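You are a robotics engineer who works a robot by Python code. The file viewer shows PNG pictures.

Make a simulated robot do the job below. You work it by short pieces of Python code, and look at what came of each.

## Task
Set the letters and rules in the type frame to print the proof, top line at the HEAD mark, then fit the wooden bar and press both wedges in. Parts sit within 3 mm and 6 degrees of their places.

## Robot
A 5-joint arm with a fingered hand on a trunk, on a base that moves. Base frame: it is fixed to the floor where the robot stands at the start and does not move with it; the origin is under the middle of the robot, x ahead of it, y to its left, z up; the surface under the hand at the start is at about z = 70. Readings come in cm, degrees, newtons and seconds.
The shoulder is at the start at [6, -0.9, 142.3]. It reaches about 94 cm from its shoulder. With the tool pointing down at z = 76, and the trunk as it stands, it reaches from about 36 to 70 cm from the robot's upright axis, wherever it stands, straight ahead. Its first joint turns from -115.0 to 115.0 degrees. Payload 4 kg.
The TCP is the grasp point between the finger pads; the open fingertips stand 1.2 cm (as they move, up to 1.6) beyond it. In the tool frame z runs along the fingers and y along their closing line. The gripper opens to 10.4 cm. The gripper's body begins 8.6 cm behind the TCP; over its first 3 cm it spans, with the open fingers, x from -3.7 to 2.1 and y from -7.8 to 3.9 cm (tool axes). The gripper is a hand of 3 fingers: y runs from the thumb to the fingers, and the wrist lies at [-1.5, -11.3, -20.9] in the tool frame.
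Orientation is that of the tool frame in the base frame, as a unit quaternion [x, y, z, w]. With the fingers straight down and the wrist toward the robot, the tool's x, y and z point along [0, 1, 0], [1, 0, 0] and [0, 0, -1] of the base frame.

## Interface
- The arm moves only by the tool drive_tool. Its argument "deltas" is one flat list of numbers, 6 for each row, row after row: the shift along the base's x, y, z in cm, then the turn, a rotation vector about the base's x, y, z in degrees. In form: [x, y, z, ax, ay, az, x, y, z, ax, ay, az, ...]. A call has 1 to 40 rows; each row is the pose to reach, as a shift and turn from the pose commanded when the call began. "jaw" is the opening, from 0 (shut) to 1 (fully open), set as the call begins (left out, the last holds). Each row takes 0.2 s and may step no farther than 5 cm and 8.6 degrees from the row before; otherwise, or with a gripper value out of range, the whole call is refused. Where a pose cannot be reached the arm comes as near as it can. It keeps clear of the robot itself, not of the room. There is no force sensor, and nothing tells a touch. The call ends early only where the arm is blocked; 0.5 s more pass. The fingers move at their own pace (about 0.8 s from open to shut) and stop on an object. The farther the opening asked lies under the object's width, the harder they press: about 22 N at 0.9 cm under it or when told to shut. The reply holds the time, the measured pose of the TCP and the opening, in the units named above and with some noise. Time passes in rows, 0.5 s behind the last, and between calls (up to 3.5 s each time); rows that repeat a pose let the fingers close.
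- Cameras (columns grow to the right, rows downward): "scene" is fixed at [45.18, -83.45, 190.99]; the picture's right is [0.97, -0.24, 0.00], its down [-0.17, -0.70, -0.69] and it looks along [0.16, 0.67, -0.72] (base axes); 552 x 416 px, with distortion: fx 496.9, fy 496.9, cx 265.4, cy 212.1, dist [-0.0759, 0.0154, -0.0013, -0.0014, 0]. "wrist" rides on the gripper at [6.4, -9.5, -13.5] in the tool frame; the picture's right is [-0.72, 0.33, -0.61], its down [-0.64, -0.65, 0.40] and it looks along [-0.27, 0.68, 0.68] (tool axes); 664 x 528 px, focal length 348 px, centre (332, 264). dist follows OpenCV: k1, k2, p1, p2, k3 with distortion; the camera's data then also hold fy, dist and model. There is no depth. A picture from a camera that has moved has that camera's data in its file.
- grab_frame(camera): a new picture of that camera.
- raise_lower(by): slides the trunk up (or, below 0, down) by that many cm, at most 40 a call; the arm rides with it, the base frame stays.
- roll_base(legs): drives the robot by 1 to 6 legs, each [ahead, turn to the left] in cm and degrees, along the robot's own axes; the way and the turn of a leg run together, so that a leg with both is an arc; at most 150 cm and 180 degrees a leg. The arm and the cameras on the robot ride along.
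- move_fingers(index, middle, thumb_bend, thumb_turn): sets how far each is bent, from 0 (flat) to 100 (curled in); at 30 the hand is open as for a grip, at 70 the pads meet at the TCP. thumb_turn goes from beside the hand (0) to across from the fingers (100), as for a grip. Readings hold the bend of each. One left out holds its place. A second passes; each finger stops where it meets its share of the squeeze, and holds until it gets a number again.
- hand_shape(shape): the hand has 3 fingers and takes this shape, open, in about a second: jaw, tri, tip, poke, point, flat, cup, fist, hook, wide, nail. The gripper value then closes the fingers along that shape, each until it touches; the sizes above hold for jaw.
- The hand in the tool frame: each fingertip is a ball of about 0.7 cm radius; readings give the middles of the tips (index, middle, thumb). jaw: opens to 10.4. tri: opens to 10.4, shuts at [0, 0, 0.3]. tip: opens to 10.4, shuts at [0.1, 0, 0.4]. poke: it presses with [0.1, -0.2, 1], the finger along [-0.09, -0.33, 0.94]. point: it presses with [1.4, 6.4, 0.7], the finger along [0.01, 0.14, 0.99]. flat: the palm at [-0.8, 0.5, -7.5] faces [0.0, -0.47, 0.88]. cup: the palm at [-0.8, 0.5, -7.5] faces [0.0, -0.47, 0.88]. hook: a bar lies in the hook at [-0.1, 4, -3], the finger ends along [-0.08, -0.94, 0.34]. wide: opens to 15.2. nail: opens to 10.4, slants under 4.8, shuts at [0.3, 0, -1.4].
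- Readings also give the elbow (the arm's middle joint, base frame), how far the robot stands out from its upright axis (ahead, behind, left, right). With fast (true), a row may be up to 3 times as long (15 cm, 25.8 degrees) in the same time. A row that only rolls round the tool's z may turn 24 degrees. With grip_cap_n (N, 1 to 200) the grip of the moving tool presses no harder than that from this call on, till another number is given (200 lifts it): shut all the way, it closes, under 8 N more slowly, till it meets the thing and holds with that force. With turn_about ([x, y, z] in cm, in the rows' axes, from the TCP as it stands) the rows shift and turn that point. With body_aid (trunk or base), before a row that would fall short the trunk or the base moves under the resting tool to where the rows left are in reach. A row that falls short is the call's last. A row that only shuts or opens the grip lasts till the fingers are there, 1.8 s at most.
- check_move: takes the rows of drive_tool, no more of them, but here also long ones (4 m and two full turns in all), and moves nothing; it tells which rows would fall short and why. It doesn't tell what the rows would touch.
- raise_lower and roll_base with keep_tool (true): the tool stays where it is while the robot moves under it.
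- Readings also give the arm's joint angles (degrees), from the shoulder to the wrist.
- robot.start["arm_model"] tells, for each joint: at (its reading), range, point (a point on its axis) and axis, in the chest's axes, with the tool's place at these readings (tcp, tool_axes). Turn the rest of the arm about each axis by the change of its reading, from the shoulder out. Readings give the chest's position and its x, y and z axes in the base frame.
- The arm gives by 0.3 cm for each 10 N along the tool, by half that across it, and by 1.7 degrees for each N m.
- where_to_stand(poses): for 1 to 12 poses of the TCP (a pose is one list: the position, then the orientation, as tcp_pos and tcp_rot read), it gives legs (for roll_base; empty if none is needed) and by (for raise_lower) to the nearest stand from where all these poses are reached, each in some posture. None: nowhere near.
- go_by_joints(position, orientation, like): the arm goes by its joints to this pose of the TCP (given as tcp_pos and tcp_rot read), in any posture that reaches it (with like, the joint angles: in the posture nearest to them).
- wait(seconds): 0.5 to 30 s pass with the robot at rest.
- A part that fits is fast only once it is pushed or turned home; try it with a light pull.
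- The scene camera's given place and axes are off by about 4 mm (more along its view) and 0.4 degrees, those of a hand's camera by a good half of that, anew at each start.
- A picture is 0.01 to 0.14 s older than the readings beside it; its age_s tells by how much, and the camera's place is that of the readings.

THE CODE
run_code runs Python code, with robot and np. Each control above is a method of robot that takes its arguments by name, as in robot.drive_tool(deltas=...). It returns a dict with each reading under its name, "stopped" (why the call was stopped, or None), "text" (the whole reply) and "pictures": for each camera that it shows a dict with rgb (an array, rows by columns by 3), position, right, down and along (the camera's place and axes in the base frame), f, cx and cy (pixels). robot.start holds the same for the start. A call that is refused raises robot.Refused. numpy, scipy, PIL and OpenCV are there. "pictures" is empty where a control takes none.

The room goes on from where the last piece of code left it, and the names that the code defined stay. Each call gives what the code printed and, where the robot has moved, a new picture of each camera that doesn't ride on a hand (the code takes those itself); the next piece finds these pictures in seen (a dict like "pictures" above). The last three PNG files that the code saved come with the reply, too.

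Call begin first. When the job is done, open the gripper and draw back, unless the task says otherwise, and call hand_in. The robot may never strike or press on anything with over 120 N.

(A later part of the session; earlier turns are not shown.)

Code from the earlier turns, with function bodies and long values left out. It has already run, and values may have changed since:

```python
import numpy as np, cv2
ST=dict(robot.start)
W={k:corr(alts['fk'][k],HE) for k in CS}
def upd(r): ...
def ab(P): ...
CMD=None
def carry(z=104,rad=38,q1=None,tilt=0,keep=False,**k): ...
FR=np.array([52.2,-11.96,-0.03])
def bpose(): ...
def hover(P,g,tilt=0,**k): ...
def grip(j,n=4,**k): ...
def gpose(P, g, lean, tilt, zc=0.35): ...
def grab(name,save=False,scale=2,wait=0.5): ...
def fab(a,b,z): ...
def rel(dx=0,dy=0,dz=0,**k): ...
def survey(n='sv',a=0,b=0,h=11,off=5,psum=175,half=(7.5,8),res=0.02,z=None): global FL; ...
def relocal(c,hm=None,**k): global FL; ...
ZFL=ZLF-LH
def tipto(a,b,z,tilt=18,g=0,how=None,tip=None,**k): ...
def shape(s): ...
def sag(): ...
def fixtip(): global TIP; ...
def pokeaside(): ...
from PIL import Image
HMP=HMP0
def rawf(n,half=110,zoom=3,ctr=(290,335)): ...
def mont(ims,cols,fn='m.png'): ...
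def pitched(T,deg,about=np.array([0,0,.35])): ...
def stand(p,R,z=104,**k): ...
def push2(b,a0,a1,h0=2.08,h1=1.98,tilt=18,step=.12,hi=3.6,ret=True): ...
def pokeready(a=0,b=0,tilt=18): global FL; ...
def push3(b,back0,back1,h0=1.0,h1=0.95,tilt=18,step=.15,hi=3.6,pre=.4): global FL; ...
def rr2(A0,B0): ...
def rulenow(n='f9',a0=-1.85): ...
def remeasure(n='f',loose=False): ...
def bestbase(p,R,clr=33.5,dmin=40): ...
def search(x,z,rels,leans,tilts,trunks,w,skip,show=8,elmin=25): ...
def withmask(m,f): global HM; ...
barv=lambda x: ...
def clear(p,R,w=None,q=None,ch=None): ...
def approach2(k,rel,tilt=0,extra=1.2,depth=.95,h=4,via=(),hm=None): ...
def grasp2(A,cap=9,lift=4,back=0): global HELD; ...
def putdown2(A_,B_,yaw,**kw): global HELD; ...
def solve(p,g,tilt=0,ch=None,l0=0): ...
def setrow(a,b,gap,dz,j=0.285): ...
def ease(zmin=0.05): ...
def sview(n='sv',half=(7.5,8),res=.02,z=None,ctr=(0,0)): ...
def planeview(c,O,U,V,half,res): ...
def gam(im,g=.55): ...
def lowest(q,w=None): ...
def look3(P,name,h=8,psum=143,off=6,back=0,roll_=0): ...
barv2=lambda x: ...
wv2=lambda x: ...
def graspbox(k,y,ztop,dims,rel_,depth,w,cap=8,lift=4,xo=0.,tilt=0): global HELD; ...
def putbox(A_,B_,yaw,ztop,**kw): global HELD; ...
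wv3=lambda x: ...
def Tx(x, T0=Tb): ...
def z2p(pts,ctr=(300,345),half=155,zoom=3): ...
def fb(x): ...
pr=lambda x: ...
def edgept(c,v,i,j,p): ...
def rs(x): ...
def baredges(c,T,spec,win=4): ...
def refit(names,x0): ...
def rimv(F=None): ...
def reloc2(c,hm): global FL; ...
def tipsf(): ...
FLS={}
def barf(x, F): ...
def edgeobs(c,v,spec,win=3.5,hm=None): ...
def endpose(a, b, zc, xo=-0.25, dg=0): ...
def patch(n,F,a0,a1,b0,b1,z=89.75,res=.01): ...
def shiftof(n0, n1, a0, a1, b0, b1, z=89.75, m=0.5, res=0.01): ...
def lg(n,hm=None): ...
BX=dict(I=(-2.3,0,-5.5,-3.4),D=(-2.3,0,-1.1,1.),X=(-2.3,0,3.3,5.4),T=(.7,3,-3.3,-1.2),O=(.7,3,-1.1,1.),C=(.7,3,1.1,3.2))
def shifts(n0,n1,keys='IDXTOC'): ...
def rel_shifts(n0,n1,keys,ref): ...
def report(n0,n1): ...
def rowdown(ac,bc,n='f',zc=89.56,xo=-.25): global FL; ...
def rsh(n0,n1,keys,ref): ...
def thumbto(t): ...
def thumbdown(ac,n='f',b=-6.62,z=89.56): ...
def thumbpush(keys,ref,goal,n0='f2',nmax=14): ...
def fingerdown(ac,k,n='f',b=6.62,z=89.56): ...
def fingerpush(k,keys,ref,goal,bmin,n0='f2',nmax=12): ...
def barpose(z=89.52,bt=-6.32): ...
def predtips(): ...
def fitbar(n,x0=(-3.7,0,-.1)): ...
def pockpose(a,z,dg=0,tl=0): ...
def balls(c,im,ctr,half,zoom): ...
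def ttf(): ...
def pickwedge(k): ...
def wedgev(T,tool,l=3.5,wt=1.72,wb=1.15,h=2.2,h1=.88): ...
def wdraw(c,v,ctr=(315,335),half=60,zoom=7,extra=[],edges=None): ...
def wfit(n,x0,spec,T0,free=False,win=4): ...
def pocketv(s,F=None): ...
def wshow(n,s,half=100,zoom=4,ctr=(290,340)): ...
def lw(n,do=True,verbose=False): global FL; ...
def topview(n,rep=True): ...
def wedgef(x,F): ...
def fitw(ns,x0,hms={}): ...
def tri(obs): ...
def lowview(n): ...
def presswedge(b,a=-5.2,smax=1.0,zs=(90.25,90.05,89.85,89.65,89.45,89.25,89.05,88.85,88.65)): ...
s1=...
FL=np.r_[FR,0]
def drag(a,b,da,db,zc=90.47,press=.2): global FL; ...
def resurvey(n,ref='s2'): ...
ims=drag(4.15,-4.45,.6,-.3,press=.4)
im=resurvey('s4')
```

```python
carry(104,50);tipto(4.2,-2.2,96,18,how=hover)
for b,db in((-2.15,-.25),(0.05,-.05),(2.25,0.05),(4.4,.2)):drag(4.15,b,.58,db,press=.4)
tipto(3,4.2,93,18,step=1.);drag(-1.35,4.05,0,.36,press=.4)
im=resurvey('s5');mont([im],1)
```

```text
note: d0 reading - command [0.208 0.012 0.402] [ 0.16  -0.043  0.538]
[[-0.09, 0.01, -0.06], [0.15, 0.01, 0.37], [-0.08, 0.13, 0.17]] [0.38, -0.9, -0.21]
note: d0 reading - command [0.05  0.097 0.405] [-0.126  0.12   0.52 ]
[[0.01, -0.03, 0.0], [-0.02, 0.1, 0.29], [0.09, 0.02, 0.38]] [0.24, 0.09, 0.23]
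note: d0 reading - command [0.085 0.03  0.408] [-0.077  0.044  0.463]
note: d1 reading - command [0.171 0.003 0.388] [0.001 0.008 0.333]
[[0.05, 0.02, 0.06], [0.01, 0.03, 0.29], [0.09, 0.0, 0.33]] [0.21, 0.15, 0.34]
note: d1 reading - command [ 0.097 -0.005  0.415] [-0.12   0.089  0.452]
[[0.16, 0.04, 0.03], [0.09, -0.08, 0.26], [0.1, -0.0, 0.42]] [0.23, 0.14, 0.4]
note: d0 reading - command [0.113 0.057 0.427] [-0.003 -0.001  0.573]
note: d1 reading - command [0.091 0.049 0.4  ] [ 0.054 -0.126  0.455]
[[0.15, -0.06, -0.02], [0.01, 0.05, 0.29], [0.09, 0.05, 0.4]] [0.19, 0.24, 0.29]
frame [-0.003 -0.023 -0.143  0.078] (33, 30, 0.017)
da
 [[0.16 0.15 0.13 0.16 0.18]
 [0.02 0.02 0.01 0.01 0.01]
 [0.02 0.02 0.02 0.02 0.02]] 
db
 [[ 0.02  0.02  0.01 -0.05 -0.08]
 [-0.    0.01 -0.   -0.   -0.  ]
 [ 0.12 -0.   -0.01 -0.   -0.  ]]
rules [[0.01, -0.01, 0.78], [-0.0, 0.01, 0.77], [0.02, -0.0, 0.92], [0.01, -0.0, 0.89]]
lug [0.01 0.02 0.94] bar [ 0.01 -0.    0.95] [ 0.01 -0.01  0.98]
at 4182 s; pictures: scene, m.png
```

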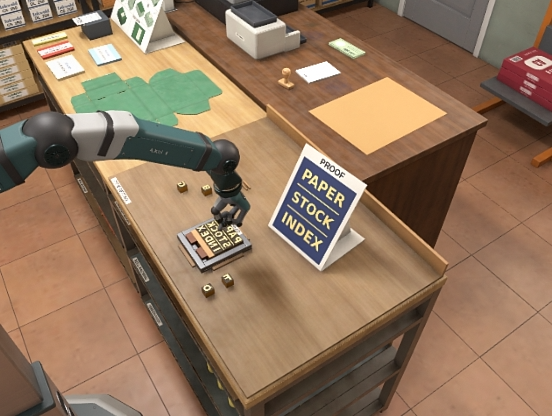

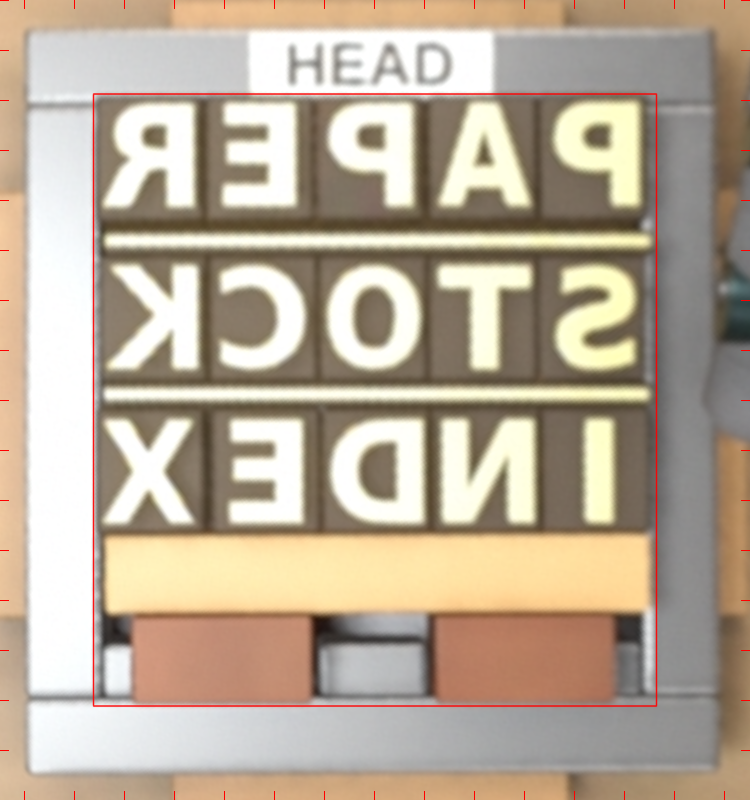

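```python
ims=[]
for b,a in((3.03,-5.22),(-3.02,-5.25)):
    FL=np.r_[FR,0];carry(104,47);print(stand(*gpose(fab(a,b,ZFL+2.5),0,0,18)),bpose());fixtip()
    tipto(a,b,98,18,how=hover);tipto(a,b,ZFL+4.5,18,how=hover);c=grab('pk');print(relocal(c,hm=HMP))
    ims+=presswedge(b,a=a,smax=1.0)[:1];tipto(a,b,96,18,step=1.2)
mont(ims,2)
```

```text
(np.float64(0.0080835063243782), np.float64(40.94017101895346)) [-11.319 -16.432  90.029]
(array([0.006, 0.028, 0.201, 0.051]), (9, 22, 0.023))
(array([-0.031,  0.052,  0.411,  0.002]), (7, 24, 0.012))
free [ 0.094 -0.007  0.081] [0.18 0.04 0.25]
90.25 sag [-0.   -0.01  0.  ] tip [0.18 0.04 0.25] at [-5.22  3.02 90.25]
90.05 sag [ 0.03 -0.    0.23] tip [0.18 0.13 0.29] at [-5.09  3.03 90.27]
89.85 sag [ 0.09 -0.    0.4 ] tip [0.18 0.08 0.29] at [-5.08  3.03 90.22]
89.65 sag [ 0.04 -0.    0.53] tip [0.18 0.08 0.29] at [-5.12  3.03 90.15]
89.45 sag [0.09 0.01 0.7 ] tip [0.18 0.08 0.29] at [-5.08  3.04 90.13]
89.25 sag [0.16 0.01 0.9 ] tip [0.15 0.11 0.28] at [-4.98  3.   90.15]
89.05 sag [0.14 0.01 0.98] tip [ 0.17 -0.02  0.26] at [-5.13  3.03 90.  ]
88.85 sag [0.21 0.11 1.18] tip [ 0.17 -0.02  0.26] at [-5.06  3.13 90.01]
note: pr reading - command [0.03  0.114 1.093] [-0.103  0.12   1.352]
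held [0.03  0.114 1.093] [0.24, 0.06, 0.27]
(np.float64(0.16021214495746353), np.float64(41.04378693697666)) [-11.452 -22.33   90.06 ]
(array([-0.004,  0.032, -0.058, -0.   ]), (13, 19, 0.004))
(array([ 0.001, -0.021, -0.054,  0.   ]), (3, 19, 0.007))
free [0.013 0.044 0.091] [ 0.19 -0.19  0.24]
90.25 sag [0.02 0.04 0.1 ] tip [ 0.19 -0.19  0.24] at [-5.23 -2.98 90.35]
90.05 sag [0.08 0.04 0.21] tip [ 0.21 -0.06  0.24] at [-5.04 -2.96 90.3 ]
89.85 sag [-0.02  0.05  0.33] tip [0.2  0.08 0.23] at [-5.01 -2.96 90.27]
89.65 sag [-0.02  0.05  0.43] tip [0.2  0.08 0.23] at [-5.01 -2.96 90.17]
89.45 sag [0.1  0.05 0.71] tip [0.2  0.08 0.23] at [-4.89 -2.96 90.25]
89.25 sag [0.25 0.06 0.87] tip [0.19 0.   0.31] at [-4.79 -2.96 90.11]
89.05 sag [0.12 0.06 1.  ] tip [0.17 0.14 0.27] at [-4.81 -2.98 90.13]
88.85 sag [0.14 0.06 1.13] tip [0.17 0.14 0.27] at [-4.78 -2.98 90.06]
note: pr reading - command [0.218 0.062 1.235] [-0.131 -0.045  1.442]
held [0.218 0.062 1.235] [0.17, 0.14, 0.27]
at 4235 s; pictures: scene, m.png
```

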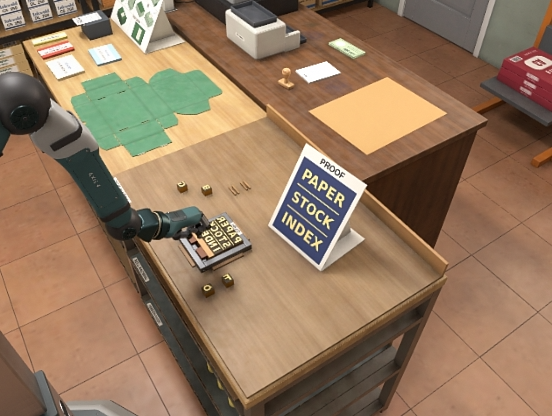

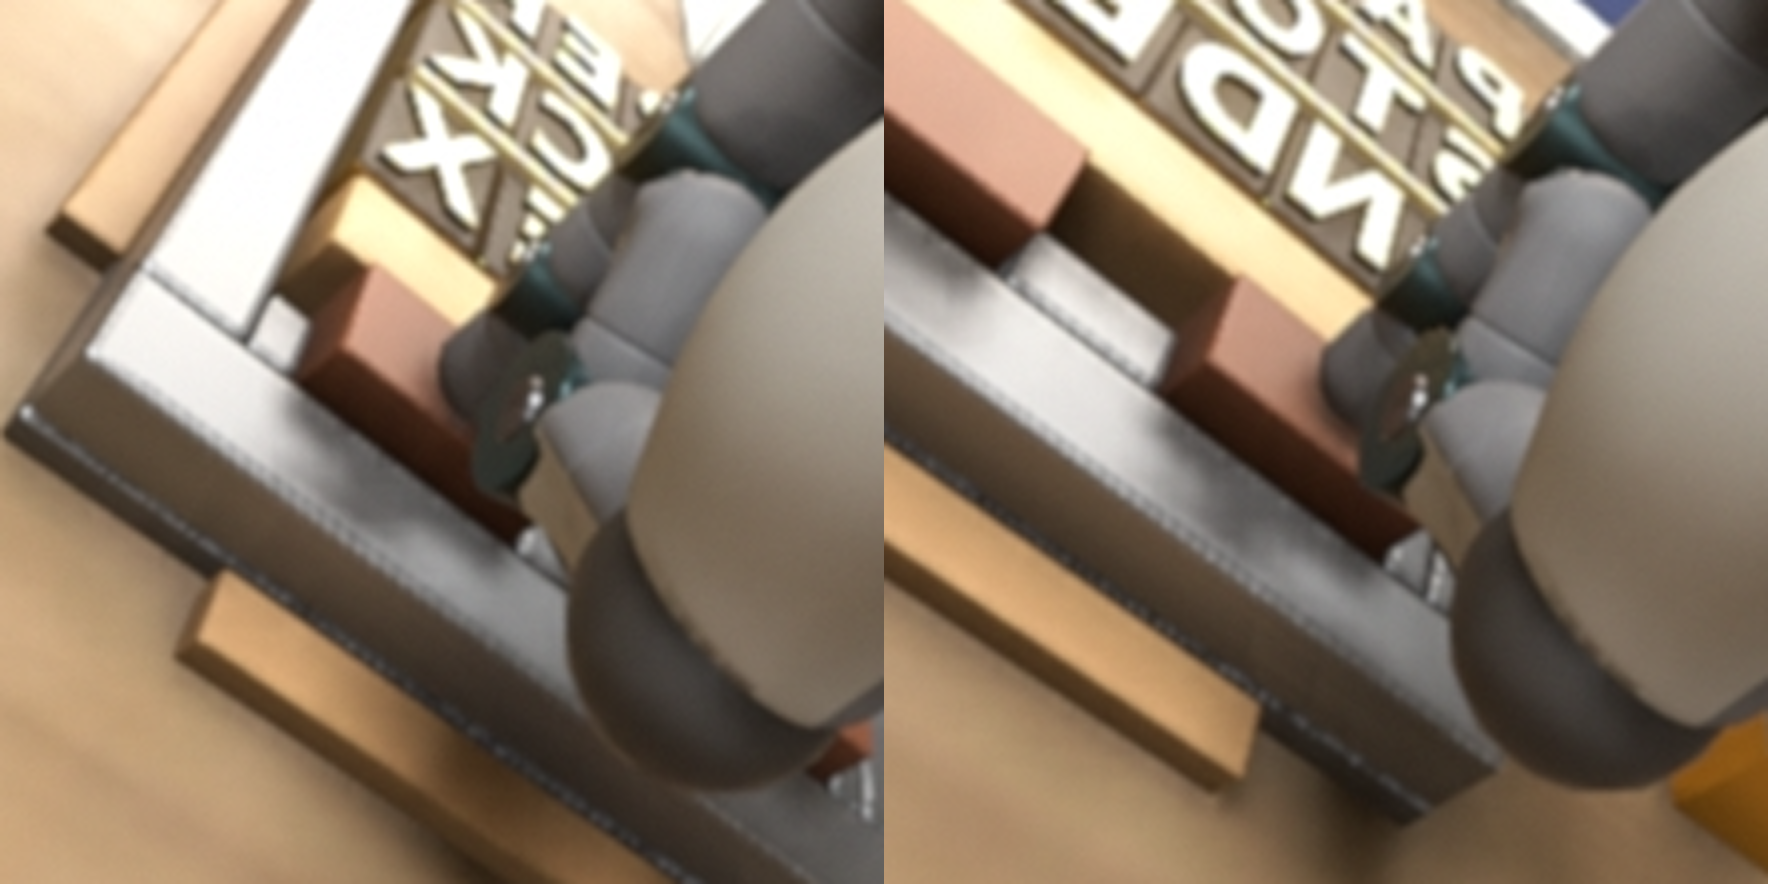

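```python
carry(104,47);shape('jaw');shape('tip');grip(1,n=3)
print(stand(*gpose(fab(-5.2,0,ZFL+2.2),0,0,18)),bpose())
c=lowview('l2')
im=survey('s6');FLS['s6']=FL.copy();report('s5','s6')
for a_,b_ in(('s5','s6'),('l0','l2')):print(a_,b_,[shiftof(a_,b_,*BX[k],z=89.65) for k in('WL','WR','D32')])
mont([im,im[:,::-1]],2);Image.fromarray(c['rgb']).resize((1328,1056),Image.LANCZOS).save('m2.png')
```

```text
jaw [[0.61, 5.91, 0.31], [-1.12, 5.9, 0.43], [0.05, -5.97, 0.16]] [30.0, 30.0, 30.0, 97.0]
tip [[0.0, 5.8, 0.15], [-0.84, -0.39, -4.78], [-0.03, -6.05, 0.24]] [31.0, 93.0, 30.0, 97.0]
(np.float64(0.03112733491885427), np.float64(40.93280675058592)) [-11.289 -19.455  90.06 ]
l2 [ 30.499 -11.454 105.378] 5.5
(array([ 0.14,  0.1 ,  0.05, -0.11]), (7, 38, 0.008))
frame [ 0.137  0.071 -0.184  0.086] (34, 33, 0.02)
da
 [[-0.01 -0.02 -0.02 -0.02 -0.02]
 [-0.02 -0.02 -0.02 -0.02 -0.02]
 [-0.02 -0.02 -0.02 -0.02 -0.02]] 
db
 [[-0.   -0.01 -0.01 -0.01 -0.02]
 [-0.   -0.   -0.   -0.01 -0.01]
 [-0.   -0.01 -0.   -0.   -0.  ]]
rules [[-0.02, -0.0, 0.95], [-0.03, -0.02, 0.92], [-0.03, -0.0, 0.93], [-0.03, -0.01, 0.89]]
lug [-0.01 -0.02  0.95] bar [-0.02 -0.    0.96] [-0.02  0.01  0.98]
s5 s6 [array([-0.01, -0.04,  0.97]), array([-0.02, -0.  ,  0.97]), array([-0.02, -0.01,  0.96])]
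l0 l2 [array([0.01, 0.04, 0.98]), array([0.02, 0.03, 0.99]), array([-0.  , -0.02,  0.95])]
at 4257 s; pictures: scene, m.png, m2.png
```

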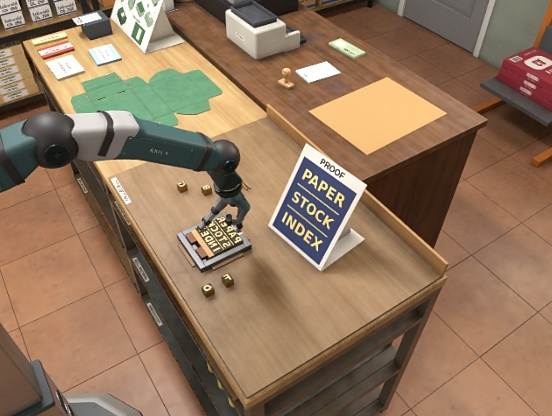

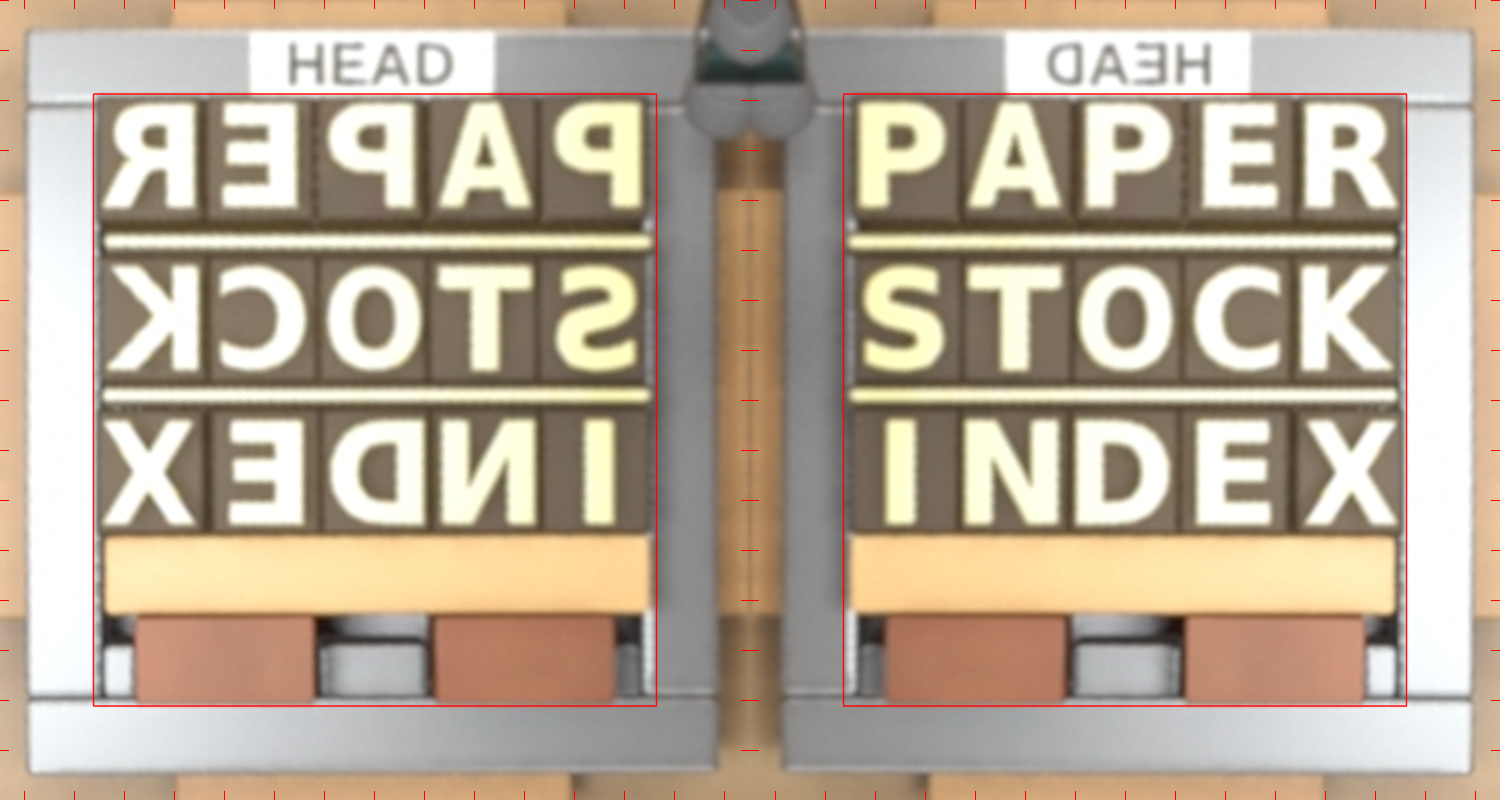

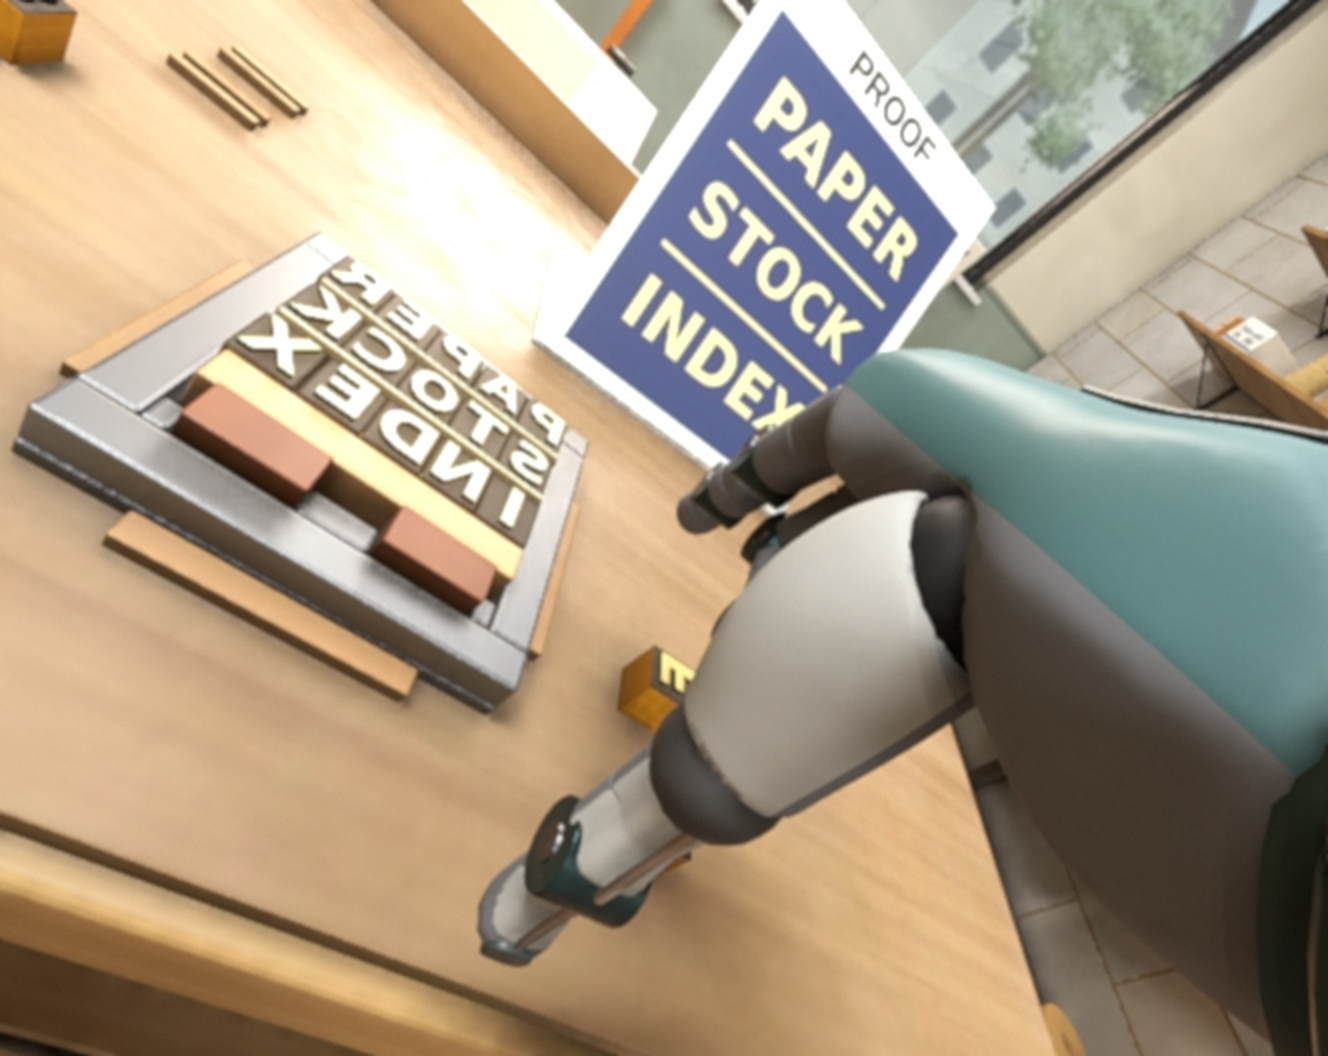

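```python
import glob,matplotlib if False else None
```

```text
Traceback (most recent call last):
  File "code286", line 2
    import glob,matplotlib if False else None
                           ^^
SyntaxError: invalid syntax
at 4257 s; pictures: none, as the robot has not moved
```

```python
from PIL import ImageFont,ImageDraw
def glyph(n,a,b,z=89.8):
    return patch(n,FLS[n],a-1.25,a+1.25,b-1.15,b+1.15,z=z,res=.008)[:,::-1]
ims=[glyph('f2',1.65,-4.4),glyph('f2',1.65,-4.4)[::-1,::-1],glyph('s6',1.65,-4.4),glyph('v11',1.65,-4.4),glyph('e2',-1.19,4.35),glyph('s6',-1.38,4.45)]
c=W['l2'];ims2=[cv2.resize(c['rgb'][80:170,335:425],None,fx=6,fy=6,interpolation=cv2.INTER_CUBIC)]
mont(ims,6)
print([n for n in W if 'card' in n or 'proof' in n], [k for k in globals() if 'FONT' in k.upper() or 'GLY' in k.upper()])
```

```text
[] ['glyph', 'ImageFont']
at 4257 s; pictures: m.png
```

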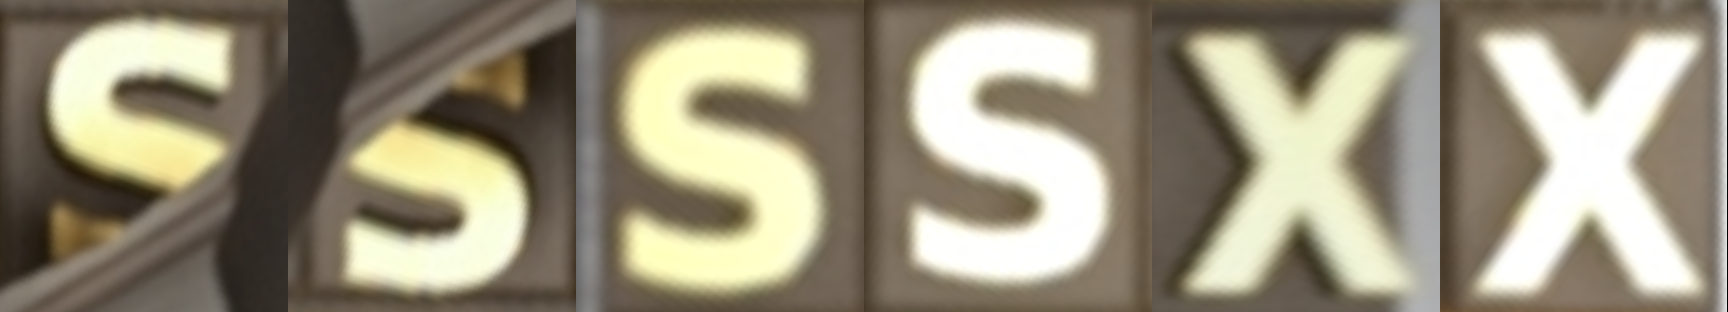

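```python
carry(108,47);shape('jaw');grip(1,n=4);carry(112,38);upd(robot.wait(seconds=3));print(ab(CMD[0]),ST['grip_width'],bpose())
s0=robot.start['pictures']['scene']['rgb'];s1=robot.grab_frame(camera='scene')['pictures']['scene']['rgb']
mont([cv2.resize(s[110:380,100:400],None,fx=3,fy=3,interpolation=cv2.INTER_CUBIC) for s in(s0,s1)],2)
```

```text
jaw [[0.57, 5.83, 0.22], [-1.14, 5.83, 0.36], [-0.03, -6.05, 0.24]] [32.0, 30.0, 30.0, 97.0]
Traceback (most recent call last):
  File "code288", line 2, in <module>
    carry(108,47);shape('jaw');grip(1,n=4);carry(112,38);upd(robot.wait(seconds=3));print(ab(CMD[0]),ST['grip_width'],bpose())
                                           ~~~~~^^^^^^^^
  File "code24", line 44, in carry
    qq,e=ikp(c+C@np.array([6+rad,0,z-c[2]]),q[1:4].sum() if keep else 143-tilt,q[4] if keep else 0);qq[0]=a;assert e<0.05,e
                                                                                                                   ^^^^^^
AssertionError: 0.2808021703509936
at 4266 s; pictures: scene
```

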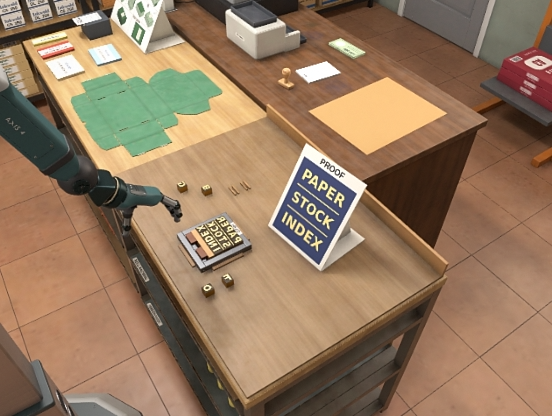

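```python
carry(110,43);upd(robot.wait(seconds=3));print(ab(CMD[0]),ST['grip_width'],bpose())
s0=robot.start['pictures']['scene']['rgb'];s1=robot.grab_frame(camera='scene')['pictures']['scene']['rgb']
mont([cv2.resize(s[110:380,100:400],None,fx=3,fy=3,interpolation=cv2.INTER_CUBIC) for s in(s0,s1)],2)
```

```text
[ 31.644 -15.339 109.996] 10.05 [-11.327 -19.537  90.06 ]
at 4270 s; pictures: scene, m.png
```

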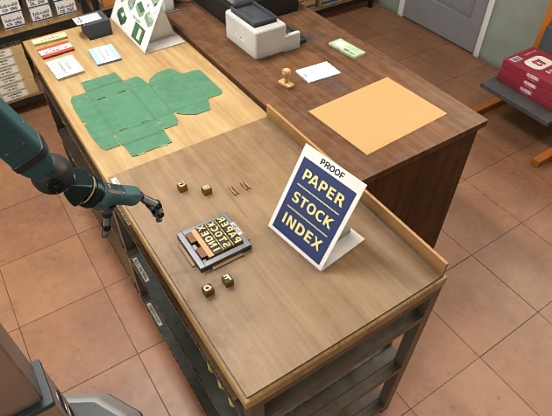

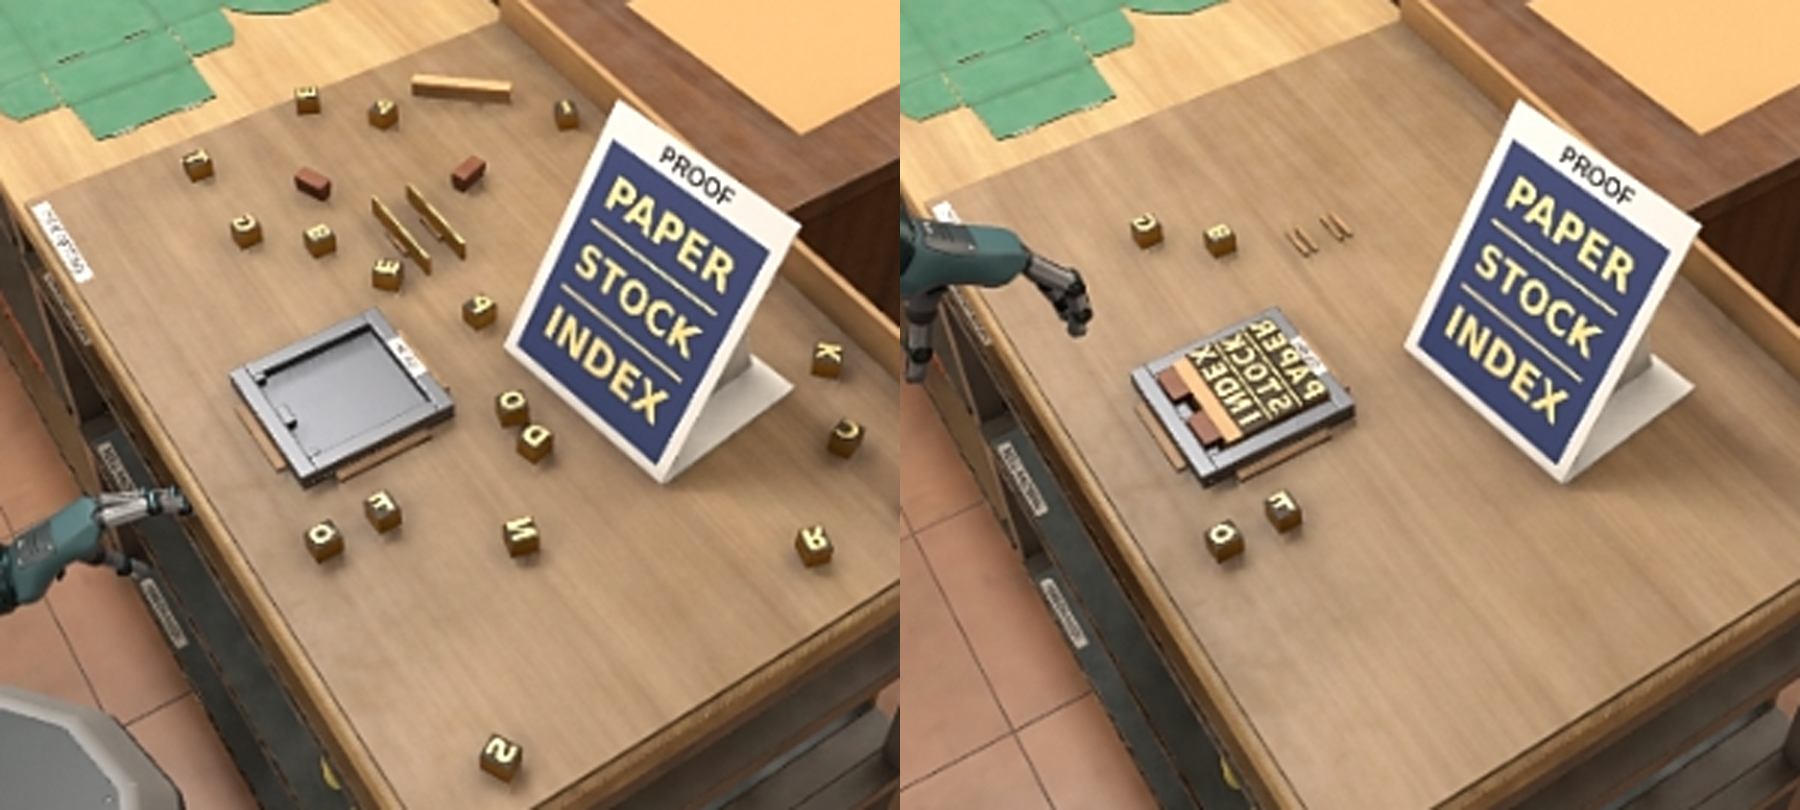

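Request:
hand_in()

```text
Handed in.
```

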